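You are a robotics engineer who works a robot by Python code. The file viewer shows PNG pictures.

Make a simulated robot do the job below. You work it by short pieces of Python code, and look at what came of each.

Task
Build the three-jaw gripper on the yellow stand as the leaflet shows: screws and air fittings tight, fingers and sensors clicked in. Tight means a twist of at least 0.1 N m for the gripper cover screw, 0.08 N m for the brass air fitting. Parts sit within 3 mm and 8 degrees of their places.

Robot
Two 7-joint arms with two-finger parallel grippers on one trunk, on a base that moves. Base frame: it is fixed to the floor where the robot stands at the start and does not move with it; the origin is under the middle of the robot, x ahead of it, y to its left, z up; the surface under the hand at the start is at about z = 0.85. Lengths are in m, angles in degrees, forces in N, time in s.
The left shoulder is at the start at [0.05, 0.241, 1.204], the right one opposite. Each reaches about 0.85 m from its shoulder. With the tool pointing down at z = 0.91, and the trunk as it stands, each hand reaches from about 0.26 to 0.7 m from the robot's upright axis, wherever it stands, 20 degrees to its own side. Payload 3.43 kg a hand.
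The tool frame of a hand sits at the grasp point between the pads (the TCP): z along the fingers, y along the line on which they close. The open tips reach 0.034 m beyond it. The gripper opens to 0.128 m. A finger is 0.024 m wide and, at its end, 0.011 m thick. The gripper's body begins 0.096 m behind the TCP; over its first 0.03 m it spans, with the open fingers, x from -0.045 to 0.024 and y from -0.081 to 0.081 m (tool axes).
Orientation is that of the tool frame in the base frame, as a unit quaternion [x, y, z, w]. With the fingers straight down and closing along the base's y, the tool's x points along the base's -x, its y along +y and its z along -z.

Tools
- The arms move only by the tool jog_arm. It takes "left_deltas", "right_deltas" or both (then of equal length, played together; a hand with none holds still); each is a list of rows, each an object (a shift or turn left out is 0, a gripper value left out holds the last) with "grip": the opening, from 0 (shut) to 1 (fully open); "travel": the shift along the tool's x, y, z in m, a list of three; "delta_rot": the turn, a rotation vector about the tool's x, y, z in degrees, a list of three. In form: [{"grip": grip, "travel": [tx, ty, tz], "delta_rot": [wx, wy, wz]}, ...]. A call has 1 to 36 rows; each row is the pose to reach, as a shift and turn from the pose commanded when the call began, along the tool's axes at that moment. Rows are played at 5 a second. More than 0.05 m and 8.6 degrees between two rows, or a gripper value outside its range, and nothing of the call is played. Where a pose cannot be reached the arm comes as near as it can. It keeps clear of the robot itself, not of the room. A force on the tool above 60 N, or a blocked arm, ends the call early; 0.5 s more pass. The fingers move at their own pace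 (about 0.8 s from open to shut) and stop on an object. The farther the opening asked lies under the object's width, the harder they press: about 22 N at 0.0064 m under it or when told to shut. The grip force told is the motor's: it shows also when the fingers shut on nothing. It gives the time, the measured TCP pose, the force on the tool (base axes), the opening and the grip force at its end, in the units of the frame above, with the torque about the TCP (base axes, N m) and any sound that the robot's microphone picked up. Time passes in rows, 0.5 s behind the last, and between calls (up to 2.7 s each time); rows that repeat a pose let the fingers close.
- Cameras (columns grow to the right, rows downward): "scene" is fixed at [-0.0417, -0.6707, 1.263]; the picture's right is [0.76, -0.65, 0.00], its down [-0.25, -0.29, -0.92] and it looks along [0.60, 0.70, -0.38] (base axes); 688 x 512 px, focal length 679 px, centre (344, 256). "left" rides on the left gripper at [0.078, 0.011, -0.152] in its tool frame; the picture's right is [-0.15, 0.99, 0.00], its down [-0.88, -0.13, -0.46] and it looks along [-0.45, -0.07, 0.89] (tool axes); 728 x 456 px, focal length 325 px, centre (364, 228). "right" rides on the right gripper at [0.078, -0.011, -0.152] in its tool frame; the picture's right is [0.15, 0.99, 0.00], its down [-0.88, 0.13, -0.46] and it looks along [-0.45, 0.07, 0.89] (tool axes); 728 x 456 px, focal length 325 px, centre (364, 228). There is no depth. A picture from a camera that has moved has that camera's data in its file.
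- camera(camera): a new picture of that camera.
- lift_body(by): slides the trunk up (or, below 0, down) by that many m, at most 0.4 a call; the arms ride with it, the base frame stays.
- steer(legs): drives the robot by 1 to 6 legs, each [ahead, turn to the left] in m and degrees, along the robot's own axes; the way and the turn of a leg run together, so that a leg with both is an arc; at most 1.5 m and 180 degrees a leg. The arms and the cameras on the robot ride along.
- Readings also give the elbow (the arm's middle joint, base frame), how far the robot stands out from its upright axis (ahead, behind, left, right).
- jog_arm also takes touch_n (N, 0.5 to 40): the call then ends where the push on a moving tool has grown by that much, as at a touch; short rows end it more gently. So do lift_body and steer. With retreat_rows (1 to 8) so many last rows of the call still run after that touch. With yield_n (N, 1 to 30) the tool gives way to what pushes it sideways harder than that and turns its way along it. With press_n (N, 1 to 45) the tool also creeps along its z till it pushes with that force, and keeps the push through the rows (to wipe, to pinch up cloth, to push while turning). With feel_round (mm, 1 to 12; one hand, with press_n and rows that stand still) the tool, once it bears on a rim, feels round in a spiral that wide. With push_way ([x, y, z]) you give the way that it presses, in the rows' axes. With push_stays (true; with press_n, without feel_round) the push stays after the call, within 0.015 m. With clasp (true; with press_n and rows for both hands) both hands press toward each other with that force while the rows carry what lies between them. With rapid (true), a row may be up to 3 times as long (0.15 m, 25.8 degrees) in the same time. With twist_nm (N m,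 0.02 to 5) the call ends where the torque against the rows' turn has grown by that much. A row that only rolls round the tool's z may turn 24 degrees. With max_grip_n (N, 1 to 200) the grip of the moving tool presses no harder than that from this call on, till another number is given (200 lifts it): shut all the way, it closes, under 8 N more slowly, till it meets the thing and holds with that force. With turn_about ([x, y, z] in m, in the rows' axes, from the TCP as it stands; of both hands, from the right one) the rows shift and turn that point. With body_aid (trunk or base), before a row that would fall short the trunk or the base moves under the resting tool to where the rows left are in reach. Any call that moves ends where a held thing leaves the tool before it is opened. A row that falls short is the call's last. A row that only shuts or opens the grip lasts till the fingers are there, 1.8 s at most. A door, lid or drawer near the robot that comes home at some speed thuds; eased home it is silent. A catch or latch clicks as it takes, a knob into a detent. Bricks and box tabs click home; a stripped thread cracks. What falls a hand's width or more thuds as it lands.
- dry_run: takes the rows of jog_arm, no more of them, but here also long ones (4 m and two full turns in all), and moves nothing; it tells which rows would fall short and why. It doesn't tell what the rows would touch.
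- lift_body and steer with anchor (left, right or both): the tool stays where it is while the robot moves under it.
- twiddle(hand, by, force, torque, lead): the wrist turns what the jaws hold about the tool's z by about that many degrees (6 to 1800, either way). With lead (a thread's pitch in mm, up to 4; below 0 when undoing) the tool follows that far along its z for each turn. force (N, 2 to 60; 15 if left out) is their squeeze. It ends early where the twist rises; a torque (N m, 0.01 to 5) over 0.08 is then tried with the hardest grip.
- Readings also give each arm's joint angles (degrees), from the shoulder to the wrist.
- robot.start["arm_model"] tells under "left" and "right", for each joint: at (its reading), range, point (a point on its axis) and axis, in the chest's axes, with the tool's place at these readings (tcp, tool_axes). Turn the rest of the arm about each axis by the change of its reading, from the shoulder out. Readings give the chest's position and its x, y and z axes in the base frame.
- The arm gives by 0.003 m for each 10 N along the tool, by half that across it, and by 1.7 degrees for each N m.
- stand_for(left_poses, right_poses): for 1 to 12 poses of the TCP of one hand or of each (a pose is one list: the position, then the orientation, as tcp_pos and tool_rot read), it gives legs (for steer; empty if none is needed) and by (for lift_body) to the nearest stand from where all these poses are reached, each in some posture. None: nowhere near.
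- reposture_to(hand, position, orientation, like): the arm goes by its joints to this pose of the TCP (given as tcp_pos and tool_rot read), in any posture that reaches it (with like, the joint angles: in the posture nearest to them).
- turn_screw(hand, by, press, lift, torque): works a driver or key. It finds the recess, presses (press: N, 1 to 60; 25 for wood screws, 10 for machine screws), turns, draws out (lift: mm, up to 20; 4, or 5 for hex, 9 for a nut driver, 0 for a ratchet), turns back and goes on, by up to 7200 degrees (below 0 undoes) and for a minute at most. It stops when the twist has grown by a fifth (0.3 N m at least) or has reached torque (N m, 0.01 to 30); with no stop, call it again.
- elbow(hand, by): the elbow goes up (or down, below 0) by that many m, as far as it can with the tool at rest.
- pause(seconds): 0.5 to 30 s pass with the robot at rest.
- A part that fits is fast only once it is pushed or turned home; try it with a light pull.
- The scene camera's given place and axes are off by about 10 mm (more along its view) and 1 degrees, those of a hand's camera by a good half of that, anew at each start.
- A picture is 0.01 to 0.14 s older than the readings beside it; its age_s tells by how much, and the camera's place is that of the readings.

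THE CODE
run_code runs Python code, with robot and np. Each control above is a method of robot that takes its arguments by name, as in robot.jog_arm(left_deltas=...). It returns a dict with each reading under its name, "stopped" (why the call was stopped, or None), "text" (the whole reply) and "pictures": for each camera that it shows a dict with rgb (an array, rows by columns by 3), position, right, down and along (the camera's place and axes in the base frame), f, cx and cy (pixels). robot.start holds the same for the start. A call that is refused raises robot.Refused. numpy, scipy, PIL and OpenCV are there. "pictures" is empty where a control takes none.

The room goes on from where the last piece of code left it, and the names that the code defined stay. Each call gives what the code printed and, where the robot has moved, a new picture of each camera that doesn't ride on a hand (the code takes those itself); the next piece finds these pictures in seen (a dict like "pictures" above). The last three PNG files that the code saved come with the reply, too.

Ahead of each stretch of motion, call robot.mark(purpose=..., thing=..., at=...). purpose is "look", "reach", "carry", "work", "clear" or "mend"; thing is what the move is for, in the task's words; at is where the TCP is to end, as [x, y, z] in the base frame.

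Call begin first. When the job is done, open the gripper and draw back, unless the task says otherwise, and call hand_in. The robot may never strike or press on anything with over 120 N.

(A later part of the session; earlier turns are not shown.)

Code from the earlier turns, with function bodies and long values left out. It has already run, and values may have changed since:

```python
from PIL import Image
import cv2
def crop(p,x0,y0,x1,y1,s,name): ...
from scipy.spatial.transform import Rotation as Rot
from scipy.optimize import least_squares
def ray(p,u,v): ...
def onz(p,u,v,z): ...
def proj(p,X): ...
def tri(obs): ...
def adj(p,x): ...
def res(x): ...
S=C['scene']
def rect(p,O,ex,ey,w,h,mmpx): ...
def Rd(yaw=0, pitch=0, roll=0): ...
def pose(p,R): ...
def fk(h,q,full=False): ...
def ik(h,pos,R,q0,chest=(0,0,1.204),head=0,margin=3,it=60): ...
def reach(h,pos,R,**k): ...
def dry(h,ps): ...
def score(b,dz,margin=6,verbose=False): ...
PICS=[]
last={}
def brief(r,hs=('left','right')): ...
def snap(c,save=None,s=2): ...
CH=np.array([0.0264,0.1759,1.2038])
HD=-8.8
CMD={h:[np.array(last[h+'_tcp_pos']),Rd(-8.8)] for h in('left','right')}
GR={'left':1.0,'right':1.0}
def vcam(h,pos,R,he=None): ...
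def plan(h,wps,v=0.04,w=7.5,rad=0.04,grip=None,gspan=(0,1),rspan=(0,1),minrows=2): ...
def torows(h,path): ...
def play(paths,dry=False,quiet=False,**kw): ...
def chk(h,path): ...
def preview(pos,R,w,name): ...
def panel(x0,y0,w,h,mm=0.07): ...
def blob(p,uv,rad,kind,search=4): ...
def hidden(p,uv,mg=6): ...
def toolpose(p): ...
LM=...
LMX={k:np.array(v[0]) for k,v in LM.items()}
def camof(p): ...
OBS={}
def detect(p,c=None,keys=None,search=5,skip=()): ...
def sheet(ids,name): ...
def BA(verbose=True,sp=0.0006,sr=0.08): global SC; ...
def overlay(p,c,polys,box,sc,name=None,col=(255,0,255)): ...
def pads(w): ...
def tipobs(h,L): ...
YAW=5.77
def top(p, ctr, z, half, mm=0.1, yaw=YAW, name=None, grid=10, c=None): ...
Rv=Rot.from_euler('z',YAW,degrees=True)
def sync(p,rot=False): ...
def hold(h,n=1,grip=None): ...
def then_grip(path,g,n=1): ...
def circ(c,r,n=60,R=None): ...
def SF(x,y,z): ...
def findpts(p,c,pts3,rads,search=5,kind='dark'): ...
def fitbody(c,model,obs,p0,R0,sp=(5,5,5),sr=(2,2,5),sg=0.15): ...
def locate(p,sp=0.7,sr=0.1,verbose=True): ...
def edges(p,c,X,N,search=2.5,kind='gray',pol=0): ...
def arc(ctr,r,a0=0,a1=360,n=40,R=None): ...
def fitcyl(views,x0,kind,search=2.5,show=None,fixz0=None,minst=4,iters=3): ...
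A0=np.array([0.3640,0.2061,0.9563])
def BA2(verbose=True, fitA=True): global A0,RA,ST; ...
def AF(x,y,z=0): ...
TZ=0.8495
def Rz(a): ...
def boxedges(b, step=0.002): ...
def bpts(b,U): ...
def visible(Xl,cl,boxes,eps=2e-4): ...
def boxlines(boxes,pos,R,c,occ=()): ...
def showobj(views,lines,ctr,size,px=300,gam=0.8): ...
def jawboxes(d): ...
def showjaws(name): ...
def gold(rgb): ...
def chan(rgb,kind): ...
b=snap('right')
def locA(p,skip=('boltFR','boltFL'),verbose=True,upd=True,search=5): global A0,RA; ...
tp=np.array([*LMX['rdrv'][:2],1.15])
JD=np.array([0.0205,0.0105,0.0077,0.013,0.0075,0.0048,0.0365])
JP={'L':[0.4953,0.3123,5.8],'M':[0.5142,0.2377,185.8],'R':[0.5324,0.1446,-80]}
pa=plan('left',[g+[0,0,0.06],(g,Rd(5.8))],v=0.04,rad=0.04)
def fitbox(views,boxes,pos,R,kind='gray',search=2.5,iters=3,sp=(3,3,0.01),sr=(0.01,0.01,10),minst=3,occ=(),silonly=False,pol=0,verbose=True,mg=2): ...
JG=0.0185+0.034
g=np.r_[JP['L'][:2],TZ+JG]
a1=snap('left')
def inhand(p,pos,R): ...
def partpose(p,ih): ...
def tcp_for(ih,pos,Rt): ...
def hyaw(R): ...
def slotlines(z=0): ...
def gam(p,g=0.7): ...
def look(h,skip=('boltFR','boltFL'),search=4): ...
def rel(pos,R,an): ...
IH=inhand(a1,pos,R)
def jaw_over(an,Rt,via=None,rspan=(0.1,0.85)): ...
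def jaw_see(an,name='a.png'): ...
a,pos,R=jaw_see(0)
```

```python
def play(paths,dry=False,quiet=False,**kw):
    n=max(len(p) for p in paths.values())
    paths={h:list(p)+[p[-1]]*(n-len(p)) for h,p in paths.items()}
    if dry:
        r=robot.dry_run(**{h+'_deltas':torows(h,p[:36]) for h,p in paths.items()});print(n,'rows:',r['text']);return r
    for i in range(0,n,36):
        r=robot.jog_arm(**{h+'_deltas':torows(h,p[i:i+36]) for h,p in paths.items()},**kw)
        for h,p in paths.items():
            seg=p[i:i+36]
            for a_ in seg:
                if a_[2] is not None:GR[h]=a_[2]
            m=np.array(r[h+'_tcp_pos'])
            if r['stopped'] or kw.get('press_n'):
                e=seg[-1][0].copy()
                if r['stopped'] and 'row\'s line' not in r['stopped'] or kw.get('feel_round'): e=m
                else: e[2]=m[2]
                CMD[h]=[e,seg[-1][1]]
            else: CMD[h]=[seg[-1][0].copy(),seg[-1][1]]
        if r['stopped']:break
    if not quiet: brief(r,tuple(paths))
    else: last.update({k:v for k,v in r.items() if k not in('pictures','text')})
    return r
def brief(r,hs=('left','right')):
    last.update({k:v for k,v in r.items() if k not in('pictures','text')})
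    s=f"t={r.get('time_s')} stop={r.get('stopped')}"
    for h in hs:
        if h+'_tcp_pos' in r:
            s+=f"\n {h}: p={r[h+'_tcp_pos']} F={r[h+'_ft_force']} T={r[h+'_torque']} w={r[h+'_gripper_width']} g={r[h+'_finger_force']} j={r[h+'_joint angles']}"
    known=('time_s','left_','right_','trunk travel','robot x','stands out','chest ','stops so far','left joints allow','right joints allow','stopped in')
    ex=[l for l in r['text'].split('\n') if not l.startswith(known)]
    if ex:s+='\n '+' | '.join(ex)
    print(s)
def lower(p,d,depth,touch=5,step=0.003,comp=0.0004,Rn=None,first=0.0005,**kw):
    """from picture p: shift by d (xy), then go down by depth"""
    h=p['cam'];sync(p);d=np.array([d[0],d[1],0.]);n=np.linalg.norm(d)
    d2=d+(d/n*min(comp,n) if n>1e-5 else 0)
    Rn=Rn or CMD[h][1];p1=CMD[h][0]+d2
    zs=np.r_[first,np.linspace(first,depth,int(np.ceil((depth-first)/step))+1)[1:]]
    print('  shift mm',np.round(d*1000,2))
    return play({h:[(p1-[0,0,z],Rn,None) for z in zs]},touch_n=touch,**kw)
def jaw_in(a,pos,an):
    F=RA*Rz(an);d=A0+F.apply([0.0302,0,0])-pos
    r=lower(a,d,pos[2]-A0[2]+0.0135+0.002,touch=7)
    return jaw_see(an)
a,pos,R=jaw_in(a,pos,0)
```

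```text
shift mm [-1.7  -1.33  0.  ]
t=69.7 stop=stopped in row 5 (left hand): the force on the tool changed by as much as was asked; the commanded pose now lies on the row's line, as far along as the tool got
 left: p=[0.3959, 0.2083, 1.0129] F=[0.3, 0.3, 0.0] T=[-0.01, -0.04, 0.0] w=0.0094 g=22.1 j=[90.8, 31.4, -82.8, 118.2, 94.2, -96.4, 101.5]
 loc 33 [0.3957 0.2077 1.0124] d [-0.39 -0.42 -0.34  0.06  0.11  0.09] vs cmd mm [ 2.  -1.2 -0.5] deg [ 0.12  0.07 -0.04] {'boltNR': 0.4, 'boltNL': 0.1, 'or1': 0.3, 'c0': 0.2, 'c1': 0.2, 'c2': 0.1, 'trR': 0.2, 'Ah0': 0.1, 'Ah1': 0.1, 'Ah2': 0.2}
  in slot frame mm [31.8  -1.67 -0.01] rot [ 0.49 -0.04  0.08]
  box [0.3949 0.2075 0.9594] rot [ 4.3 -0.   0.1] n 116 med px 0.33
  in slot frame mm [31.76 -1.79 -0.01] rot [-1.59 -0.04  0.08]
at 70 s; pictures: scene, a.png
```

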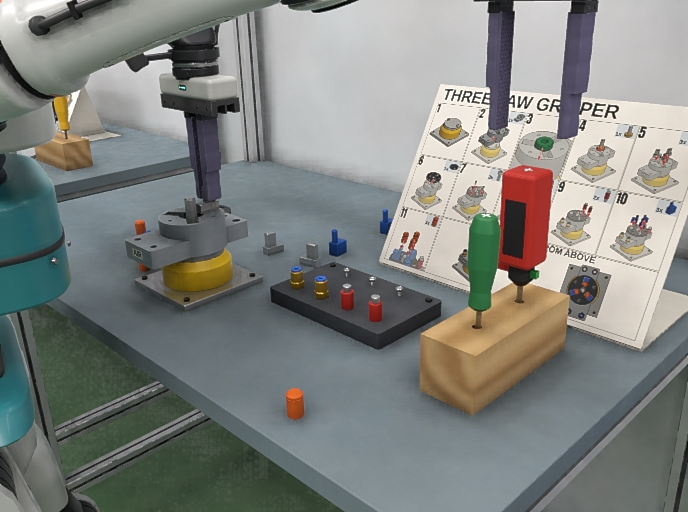

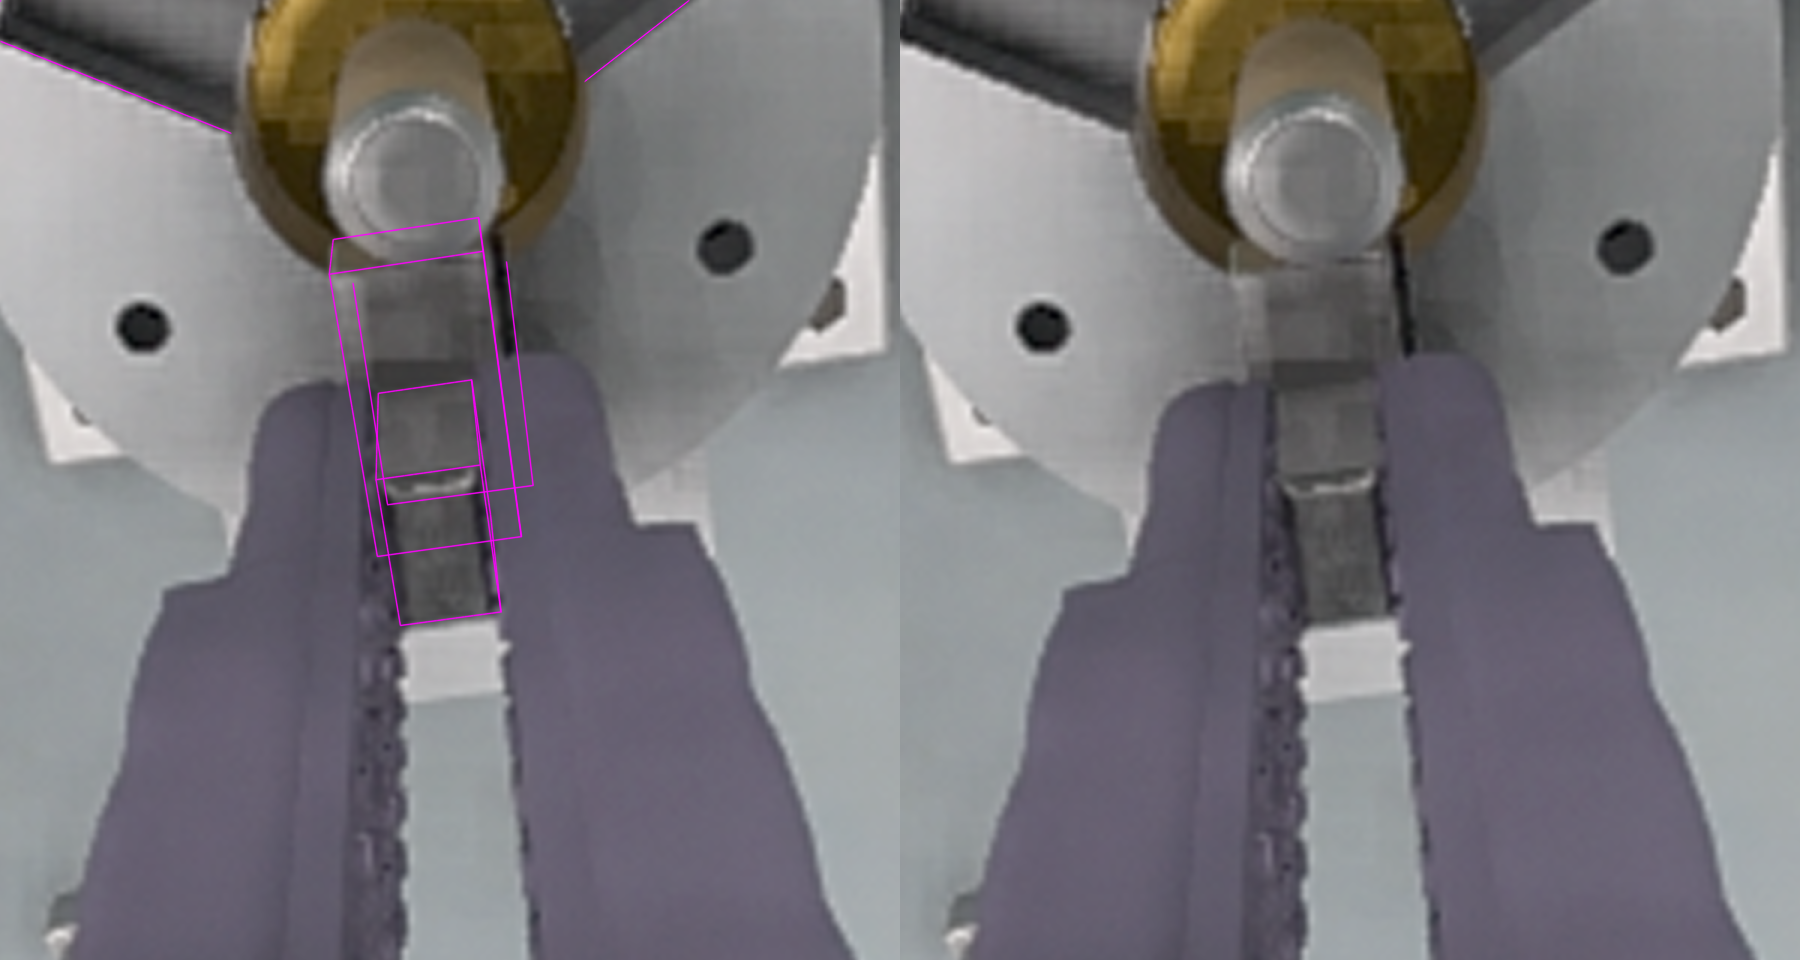

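```python
Rc=Rz(HD)
def fkpos(h,j):return Rc.apply(fk(h,j)[0])+CH
for p in PICS:
    if p['cam']=='left' and 'fit' in p and p['id']>8:print(p['id'],np.round((fkpos('left',p['j'])-p['fit'][0])*1000,1),np.round((p['cmd'][0]-p['fit'][0])*1000,1),p['j'])
sync(a);d=AF(30.2,0)-pos;d[2]=0.0012;print(d)
r=play({'left':[(CMD['left'][0]+d,CMD['left'][1],None)]*2})
a,pos,R=jaw_see(0)
```

```text
9 [0.2 0.3 0. ] [-1.1 -0.5  0. ] [92.0, 20.1, -84.7, 52.7, 87.9, -95.9, 47.3]
10 [0.6 1.2 1.6] [0.1 0.7 0.2] [82.1, 19.9, -88.1, 52.1, 84.7, -84.8, 47.1]
12 [0.2 0.8 0.2] [2.  1.2 1.5] [86.6, 30.2, -85.4, 124.3, 89.1, -94.2, 108.6]
13 [1.2 1.5 0.4] [-0.1  0.4  0.4] [84.9, 31.3, -86.3, 123.9, 87.4, -93.0, 107.3]
15 [ 1.4  0.9 -0. ] [-0.  -0.2 -6.5] [84.7, 31.0, -86.4, 123.7, 87.1, -93.1, 107.3]
17 [ 0.5  1.2 -1.9] [-1.   0.8  1.9] [76.6, 49.3, -84.7, 78.1, 82.5, -83.5, 43.4]
19 [0.6 0.9 1.2] [ 0.8 -1.8  0.3] [88.7, 30.8, -81.8, 124.2, 93.3, -96.8, 108.0]
20 [0.5 1.  1.2] [-0.7 -0.9 -2.5] [88.0, 30.7, -82.4, 124.0, 92.3, -96.4, 107.8]
21 [0.8 0.9 1.7] [-0.3 -0.3  0.5] [88.1, 30.7, -82.4, 124.0, 92.3, -96.4, 107.8]
22 [ 1.   1.1 -2.4] [0.6 0.5 2.7] [89.5, 64.2, -74.6, 114.0, 96.0, -103.7, 65.0]
30 [ 0.8  1.6 -3.2] [ 2.4 -0.1  1.1] [79.1, 47.4, -82.2, 107.5, 82.8, -92.0, 74.1]
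31 [-0.   0.7 -3.4] [-0.9  0.4 -0.5] [75.3, 46.6, -83.9, 105.6, 79.1, -88.3, 73.1]
32 [ 0.3  1.2 -3.7] [-0.  -1.   1.7] [91.3, 31.9, -82.5, 118.4, 94.9, -96.7, 101.3]
33 [ 0.2  1.2 -3.5] [-2.   1.2  0.5] [90.8, 31.4, -82.8, 118.2, 94.2, -96.4, 101.5]
[-0.0018  0.0015  0.0012]
t=70.3 stop=None
 left: p=[0.3931, 0.2096, 1.0124] F=[0.0, 0.6, -0.3] T=[0.04, 0.01, 0.0] w=0.0094 g=22.3 j=[90.9, 31.7, -82.5, 118.8, 94.6, -96.6, 101.8]
 loc 34 [0.3931 0.2095 1.0141] d [-0.53 -0.17  0.45  0.1   0.13  0.01] vs cmd mm [-0.8  0.3  0.5] deg [ 0.15  0.12 -0.07] {'boltNR': 0.2, 'boltNL': 0.2, 'or1': 0.2, 'c0': 0.2, 'c1': 0.3, 'c2': 0.2, 'trR': 0.2, 'Ah0': 0.0, 'Ah1': 0.0, 'Ah2': 0.1}
  in slot frame mm [29.44  0.41  1.66] rot [0.45 0.01 0.11]
  box [0.3924 0.2093 0.9611] rot [4.1 0.  0.1] n 111 med px 0.3
  in slot frame mm [29.45  0.26  1.66] rot [-1.75  0.01  0.11]
at 70 s; pictures: scene, a.png
```

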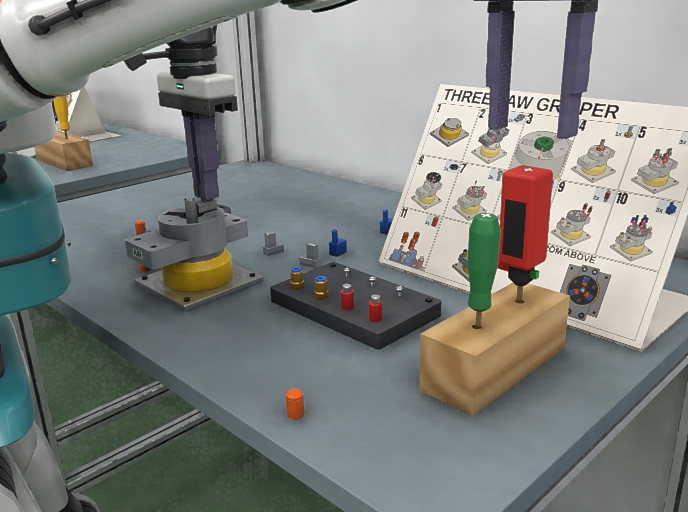

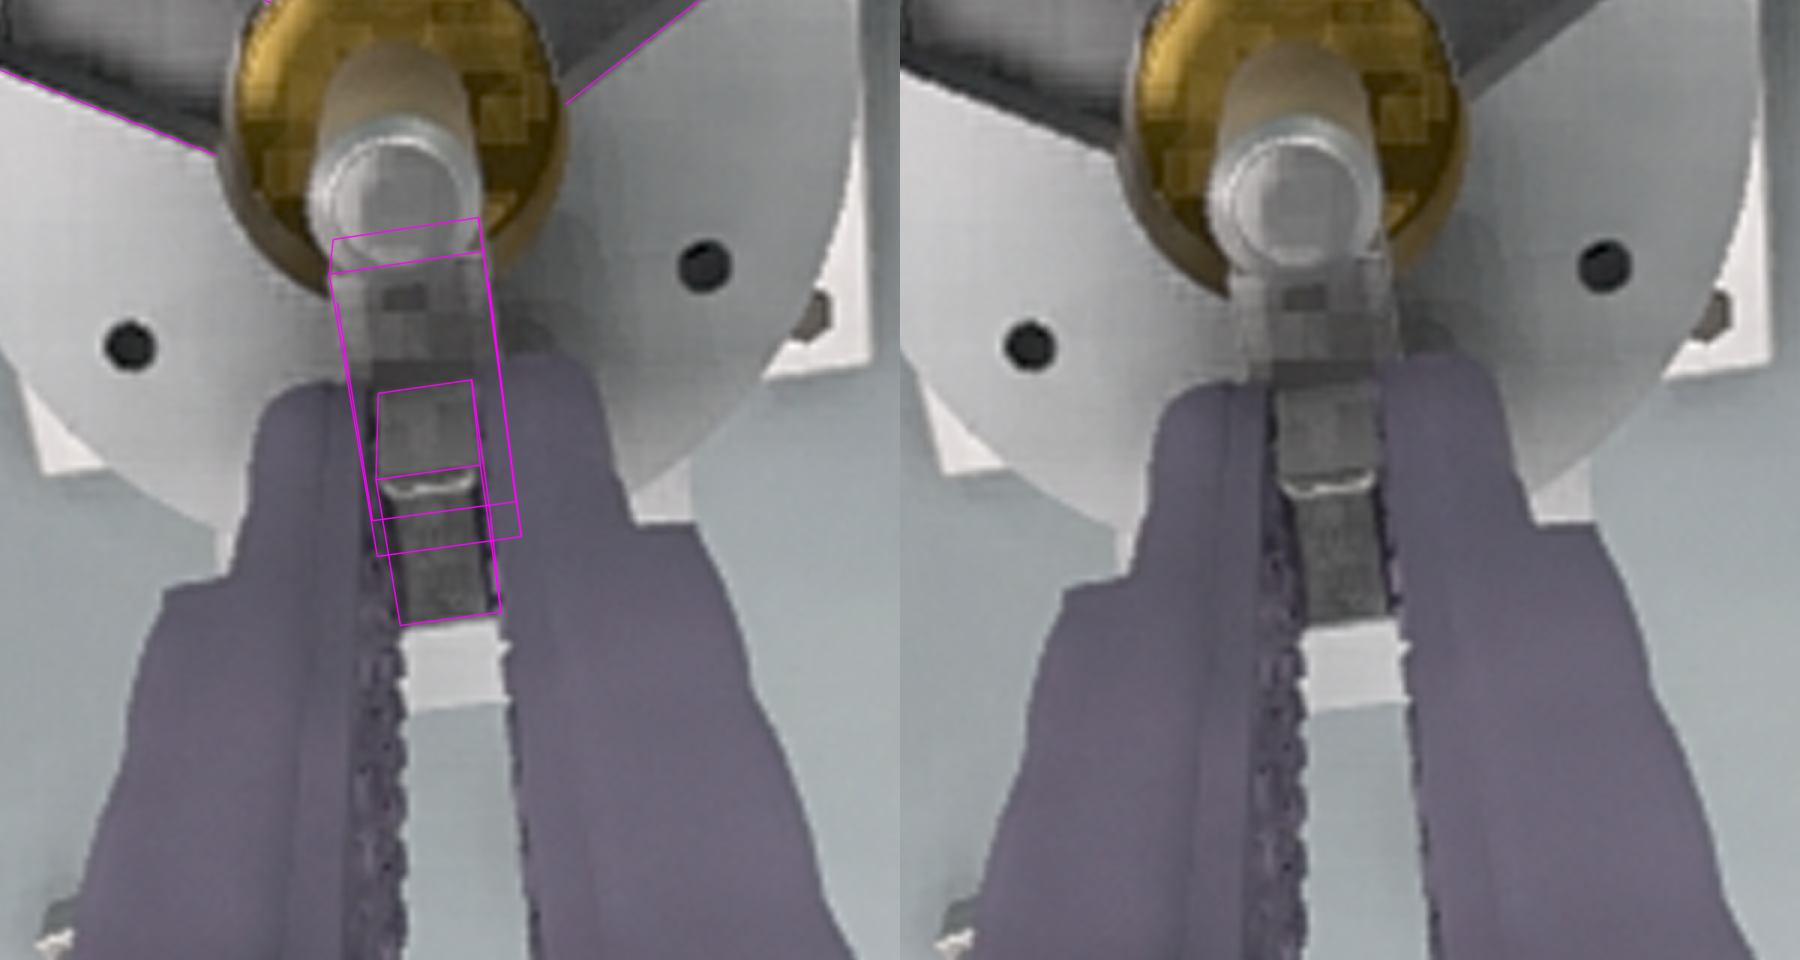

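```python
r=lower(a,RA.apply([0.0004,-0.0002,0]),pos[2]-A0[2]+0.0135+0.003,touch=7,comp=0)
a,pos,R=jaw_see(0)
```

```text
shift mm [ 0.42 -0.16  0.  ]
t=71.6 stop=stopped in row 4 (left hand): the force on the tool changed by as much as was asked; the commanded pose now lies on the row's line, as far along as the tool got
 left: p=[0.3935, 0.209, 1.0116] F=[0.4, -0.8, 1.0] T=[-0.01, 0.0, 0.01] w=0.0094 g=21.8 j=[90.7, 31.6, -82.6, 118.6, 94.2, -96.5, 101.7]
 loc 35 [0.3942 0.2087 1.0123] d [ 0.08 -0.18  0.31  0.15  0.08  0.07] vs cmd mm [ 0.6 -0.7  0.7] deg [ 0.12  0.08 -0.04] {'boltNR': 0.3, 'boltNL': 0.1, 'or1': 0.2, 'c0': 0.2, 'c1': 0.2, 'c2': 0.1, 'trR': 0.2, 'Ah0': 0.0, 'Ah1': 0.0, 'Ah2': 0.1}
  in slot frame mm [30.43 -0.59 -0.13] rot [ 0.49 -0.03  0.08]
  box [0.3935 0.2085 0.9593] rot [ 5.2 -0.   0.1] n 106 med px 0.3
  in slot frame mm [30.42 -0.64 -0.13] rot [-0.64 -0.03  0.08]
at 72 s; pictures: scene, a.png
```

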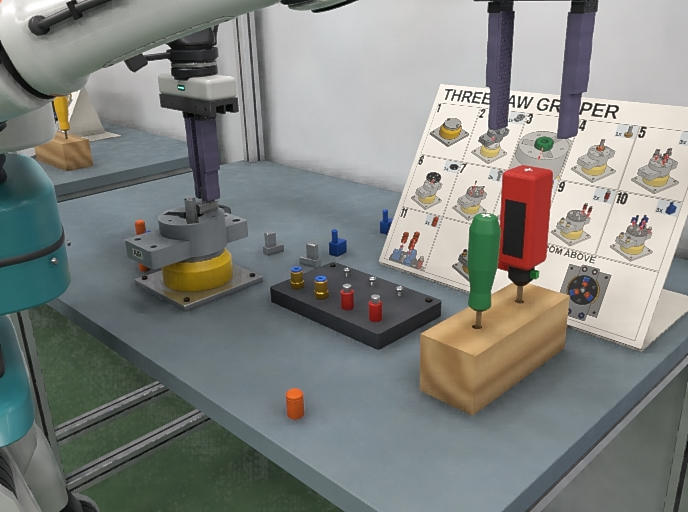

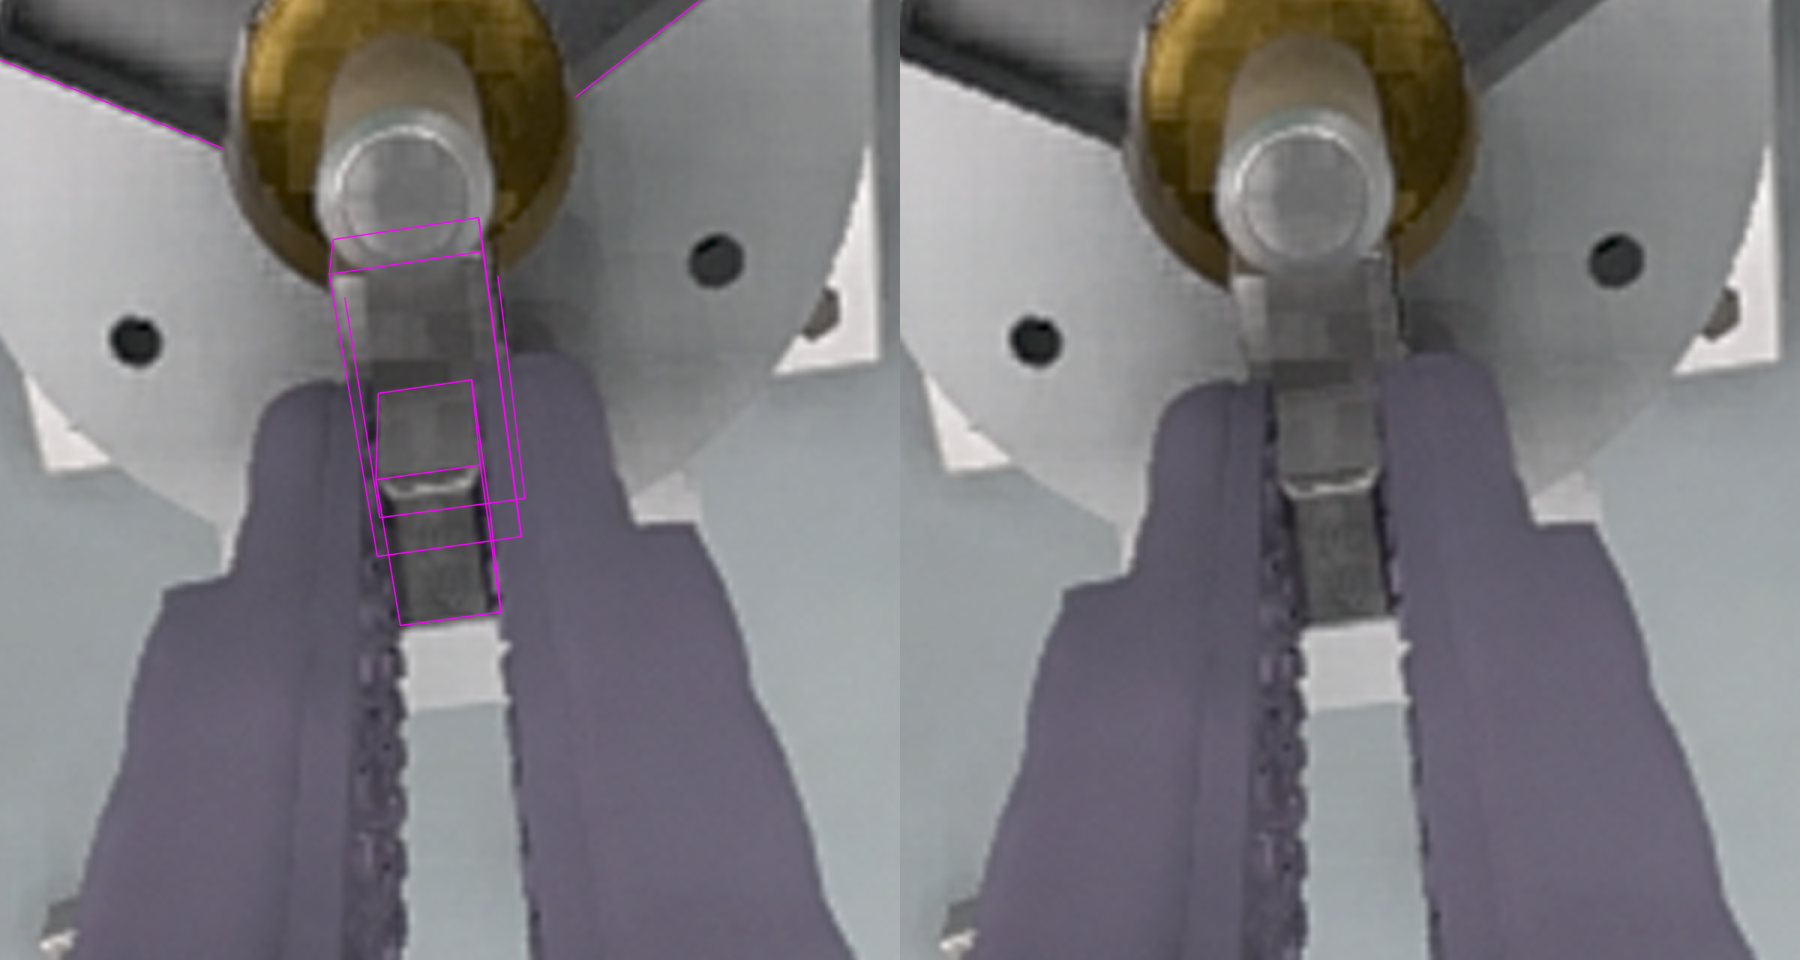

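```python
sync(a)
robot.mark(purpose='work',thing='base jaw',at=list(CMD['left'][0]-[0,0,0.0135]))
r=play({'left':hold('left',3)},press_n=8,feel_round=2)
a,pos,R=jaw_see(0)
```

```text
t=89.7 stop=None
 left: p=[0.3918, 0.2084, 0.9978] F=[2.7, -1.8, 6.5] T=[-0.06, -0.05, 0.02] w=0.0094 g=22.1 j=[87.7, 31.7, -82.2, 119.6, 91.2, -96.6, 101.4]
 the left tool went since the first touch: [-0.0011, -0.0002, -0.0002]
 loc 36 [0.3915 0.2088 0.9986] d [-0.06  0.08  0.92  0.   -0.   -0.01] vs cmd mm [-0.3  0.4  0.8] deg [-0.06 -0.34 -0.88] {'boltNR': 0.6, 'boltNL': 0.2, 'or1': 0.2, 'c0': 0.2, 'c1': 0.1, 'c2': 0.1, 'trR': 0.3, 'Ah0': 0.2, 'Ah1': 0.1, 'Ah2': 0.1}
  in slot frame mm [ 28.17  -0.33 -13.84] rot [-0.35 -0.43 -0.15]
  box [0.3911 0.2086 0.9456] rot [ 5.7 -0.4 -0.1] n 86 med px 0.19
  in slot frame mm [ 28.07  -0.29 -13.84] rot [-0.11 -0.43 -0.15]
at 90 s; pictures: scene, a.png
```

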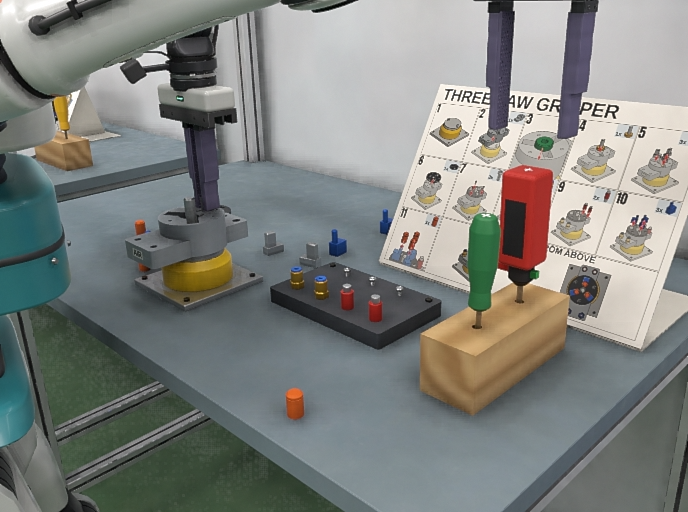

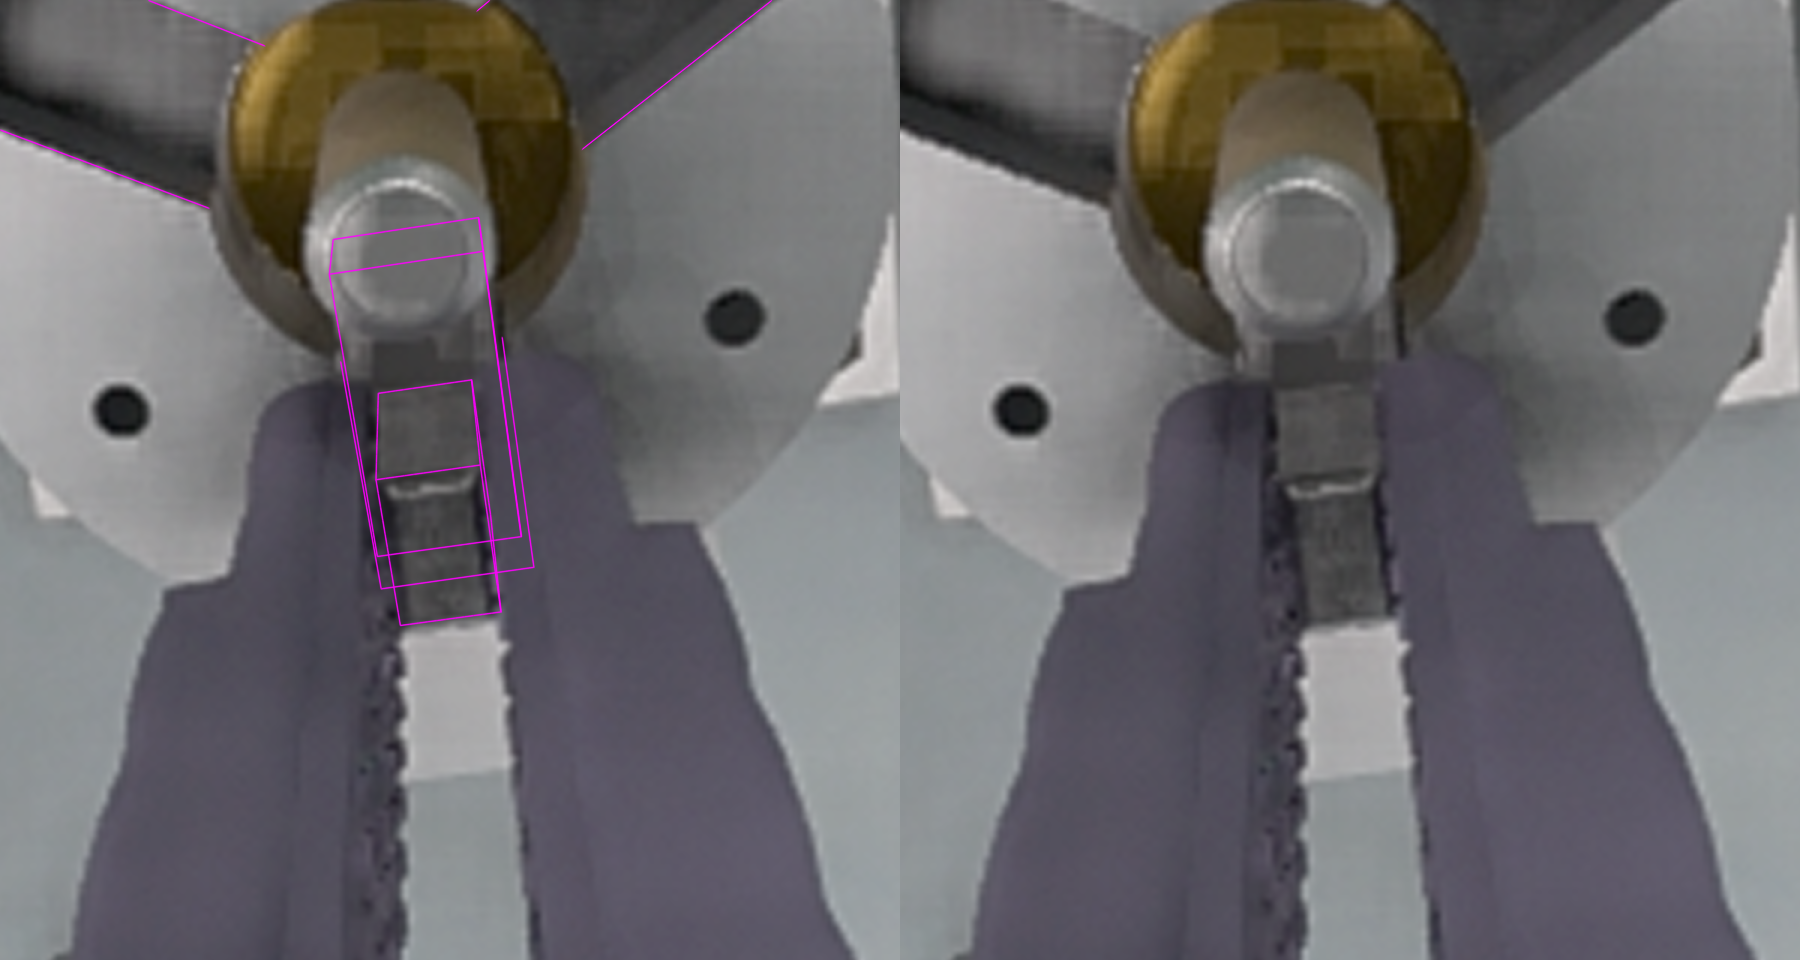

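```python
CV=np.mean([LMX[k] for k in('c0','c1','c2')],0);print(CV,[Rv.inv().apply(LMX[k]-CV)*1000 for k in('c0','c1','c2')])
ims=[top(dict(PICS[i],rgb=gam(PICS[i],0.55)['rgb']),CV,CV[2],0.054,0.11) for i in(30,22)]
Image.fromarray(np.hstack(ims)).save('a.png')
p=PICS[0];overlay(gam(p),S if 0 else camof(p),[circ([CV[0],CV[1],z],0.048) for z in(CV[2],CV[2]-0.006)]+[circ([CV[0],CV[1],z],0.024) for z in(TZ,)],(170,190,240,240),16,'b.png');
```

```text
[0.5    0.4364 0.8797] [array([-36.2728,  -0.0907,  -0.0335]), array([ 18.2241, -31.2225,   0.0175]), array([18.0488, 31.3132,  0.016 ])]
at 90 s; pictures: a.png, b.png
```

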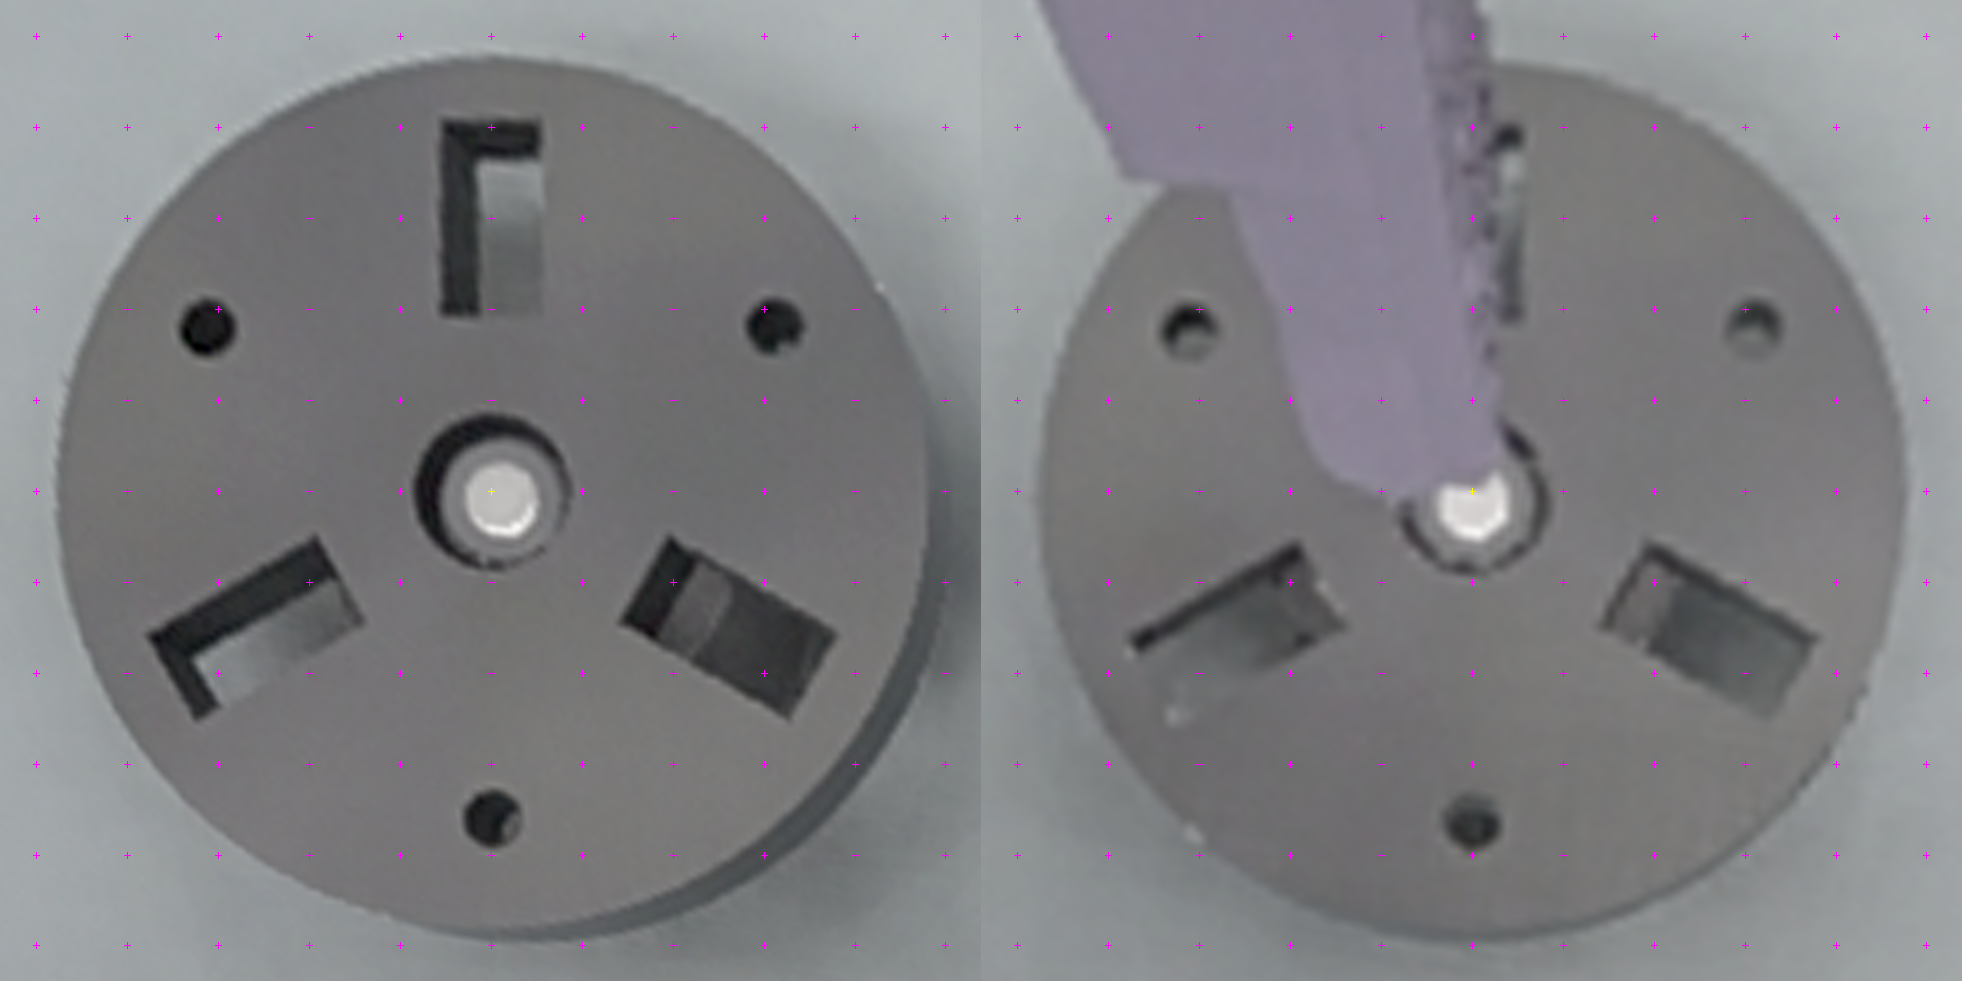

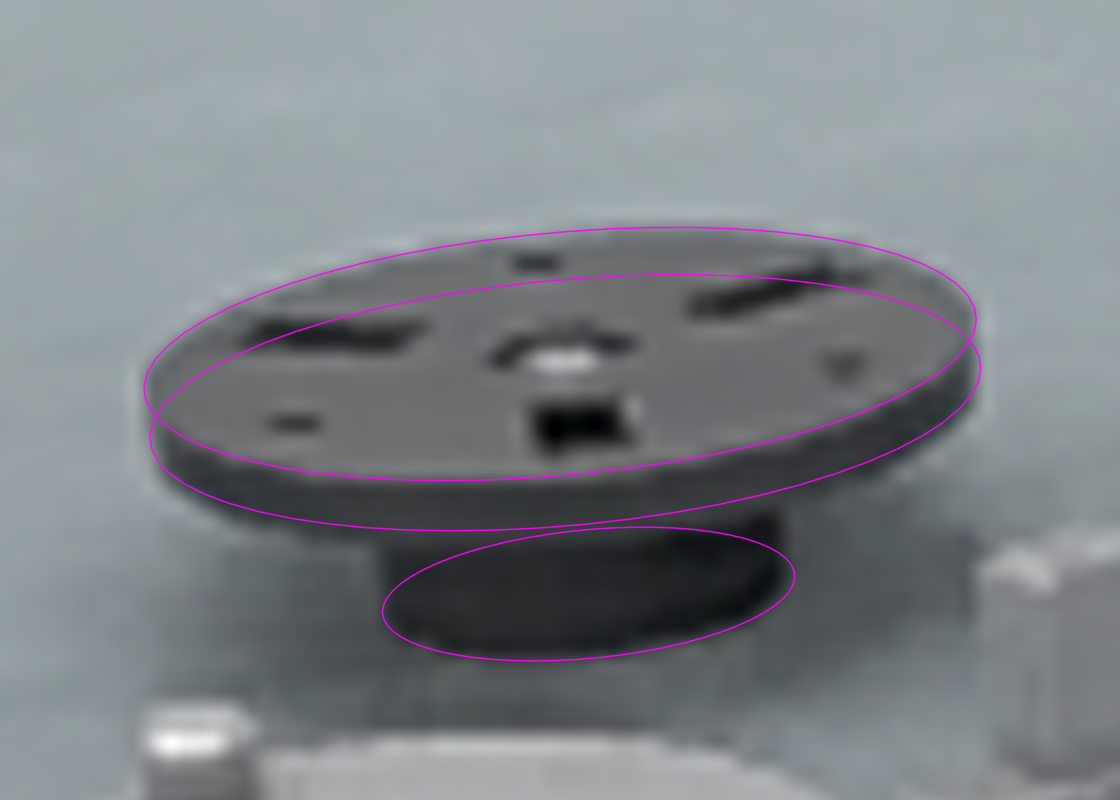

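```python
CMD['left'][0]=a['fit'][0]+[-0.0004,0.0003,-0.002]
p1=a['fit'][0]+RA.apply([0.002,0.0002,0])
r=play({'left':[(p1,CMD['left'][1],None)]*2+[(p1,CMD['left'][1],0.022/0.128)]});print(r['left_tool_rot'])
a,c=look('left')
def jaw_free(a,an,name):
    F=RA*Rz(an);c=camof(a)
    pos,R=fitbox([a],jawboxes(JD)[1:],A0+F.apply([0.030,0,-0.014]),F,mg=0,sr=(.01,.01,1));rel(pos,R,an)
    Image.fromarray(np.hstack([overlay(gam(a),c,L,(310,140,440,270),6) for L in(slotlines()+boxlines(jawboxes(JD),pos,R,c),[])])).save(name)
jaw_free(a,0,'a.png')
```

```text
t=90.8 stop=None
 left: p=[0.3926, 0.2103, 0.998] F=[0.5, 0.3, -1.2] T=[0.01, -0.01, -0.01] w=0.0226 g=0.0 j=[87.5, 32.0, -82.2, 119.3, 91.4, -96.6, 101.7]
[-0.049, 0.999, 0.0, -0.001]
 loc 37 [0.3928 0.2105 0.997 ] d [-0.28 -0.33 -0.41  0.02  0.02  0.05] vs cmd mm [-0.7  1.2 -1.6] deg [ 0.04  0.14 -0.11] {'boltNR': 0.3, 'boltNL': 0.1, 'or1': 0.4, 'c0': 0.2, 'c1': 0.1, 'c2': 0.1, 'trR': 0.0, 'Ah0': 0.1, 'Ah1': 0.1, 'Ah2': 0.1}
  box [0.392  0.2097 0.9454] rot [ 5.1  0.  -0. ] n 99 med px 0.2
  in slot frame mm [ 29.03   0.67 -14.  ] rot [-0.8  0.  -0. ]
at 91 s; pictures: scene, a.png
```

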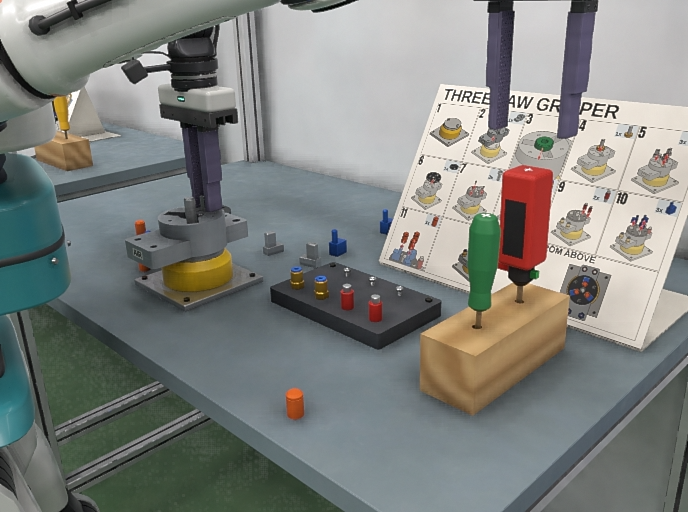

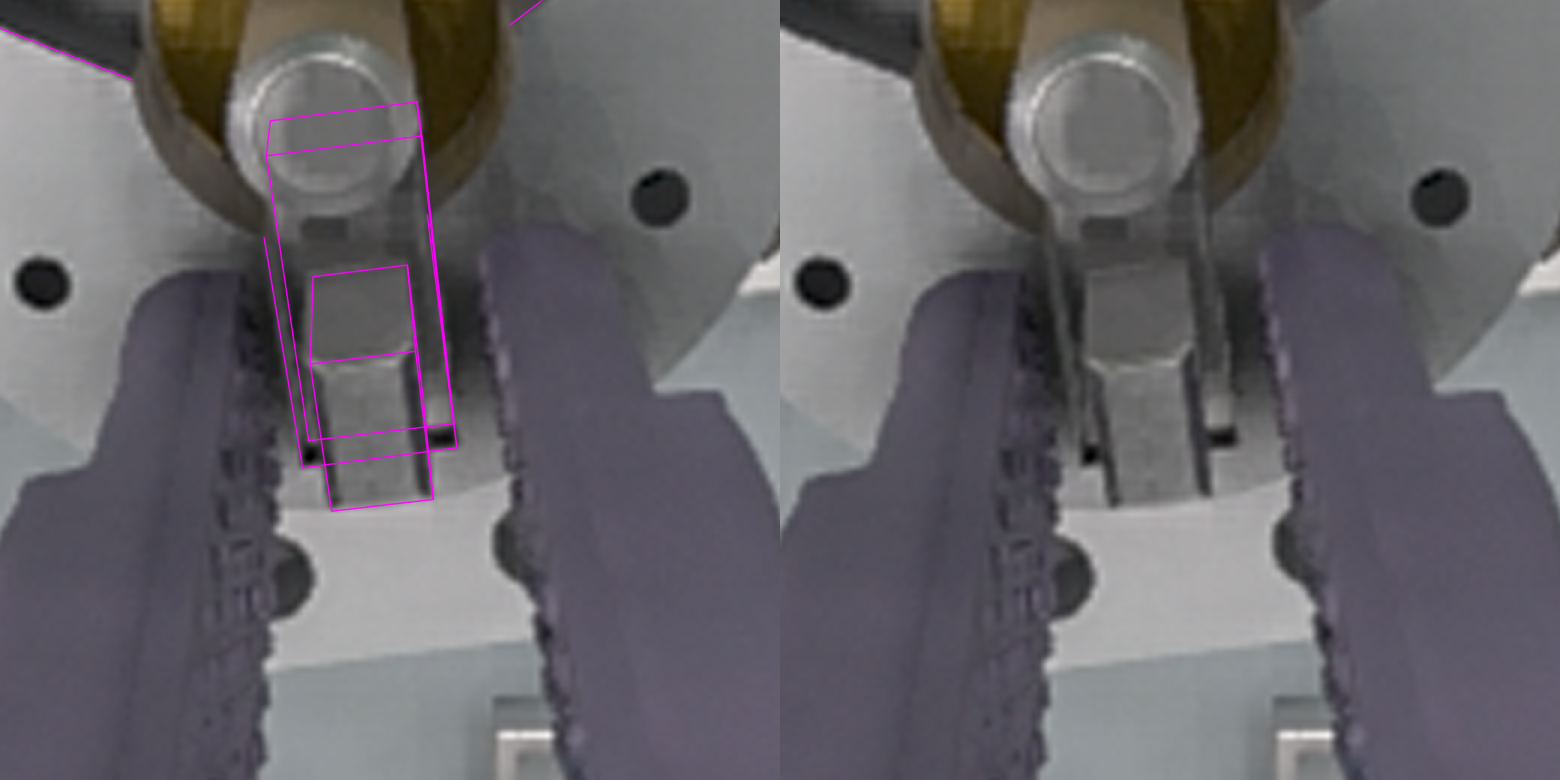

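```python
def jaw_reach(k,yaw,via=None,rspan=(0.2,0.8)):
    g=np.r_[JP[k][:2],TZ+JG];p0=CMD['left'][0];zt=1.04
    w=[np.r_[p0[:2],zt]]+([np.r_[via,zt]] if via is not None else [])+[np.r_[g[:2],zt-0.01],(g,Rd(yaw))]
    pa=plan('left',w,v=0.04,rad=0.035,grip=0.027/0.128,gspan=(0.3,1),rspan=rspan);chk('left',pa)
    robot.mark(purpose='reach',thing='base jaw',at=list(g))
    play({'left':pa})
    a,c=look('left',skip=());pos,R=fitbox([a],jawboxes(JD),np.r_[JP[k][:2],TZ],Rz(JP[k][2]),mg=0)
    print('  in hand mm',inhand(a,pos,R)[0]*1000)
    return a,pos,R
def jaw_grip(a,pos,R,yaw):
    global IH
    sync(a);d=np.r_[pos[:2],TZ+JG]-CMD['left'][0]
    if abs(d[2])<0.0015:d[2]=0
    if np.linalg.norm(d)<0.0015: pa=hold('left',1,0.0)
    else: pa=then_grip([(CMD['left'][0]+d,CMD['left'][1],None)],0.0)
    play({'left':pa})
    a1,c=look('left',skip=());pos,R=fitbox([a1],jawboxes(JD),pos,R,mg=0)
    Image.fromarray(np.hstack([showobj([a1],lambda c:boxlines(jawboxes(JD),pos,R,c),pos+[0,0,.017],.028,px=500),showobj([a1],lambda c:[],pos+[0,0,.017],.028,px=500)])).save('b.png')
    IH=inhand(a1,pos,R);print('  IH',IH[0]*1000,(Rd(0)*IH[1]).as_euler('ZYX',degrees=True));sync(a1)
    return a1
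sync(a)
a,pos,R=jaw_reach('M',-1.2)
Image.fromarray(cv2.resize(a['rgb'],None,fx=1.5,fy=1.5)).save('a.png')
if np.abs(inhand(a,pos,R)[0][:2]).max()<0.005: a1=jaw_grip(a,pos,R,-1.2)
```

```text
ik worst mm 0.0 min [  79.   32.  -87.   95.   81. -101.   70.] max [ 92.  33. -79. 119.  97. -88. 102.] end [ 79.  33. -87.  95.  81. -88.  70.]
t=93.1 stop=None
 left: p=[0.5143, 0.2359, 0.9029] F=[-0.5, 0.6, -0.6] T=[0.02, -0.01, -0.01] w=0.0272 g=0.1 j=[79.3, 32.9, -87.3, 95.2, 80.8, -87.5, 70.1]
 loc 38 [0.5152 0.2364 0.9035] d [1.05 0.19 0.42 0.03 0.01 0.04] vs cmd mm [ 1.2 -0.7  1.5] deg [-0.17 -0.06  0.19] {'c1': 0.0, 'AsR': 0.0}
  box [0.5138 0.237  0.8495] rot [178.9  -0.    0. ] n 166 med px 0.29
  in hand mm [ 1.5087  0.7678 53.9868]
t=94.0 stop=None
 left: p=[0.5121, 0.2387, 0.9019] F=[0.2, -0.3, -0.3] T=[-0.01, 0.02, 0.02] w=0.0091 g=22.3 j=[79.2, 33.2, -87.3, 95.8, 80.6, -87.4, 69.8]
 loc 39 [0.5133 0.2376 0.9024] d [ 1.08 -0.69  0.12 -0.    0.01 -0.01] vs cmd mm [-0.5  0.5 -1.1] deg [-0.17 -0.03 -0.32] {'c1': 0.0, 'AsR': 0.0}
  box [0.5138 0.2374 0.8495] rot [179.   0.   0.] n 86 med px 0.2
  IH [-0.4635 -0.0079 52.918 ] [-179.5043   -0.0331   -0.1702]
at 94 s; pictures: scene, a.png, b.png
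```

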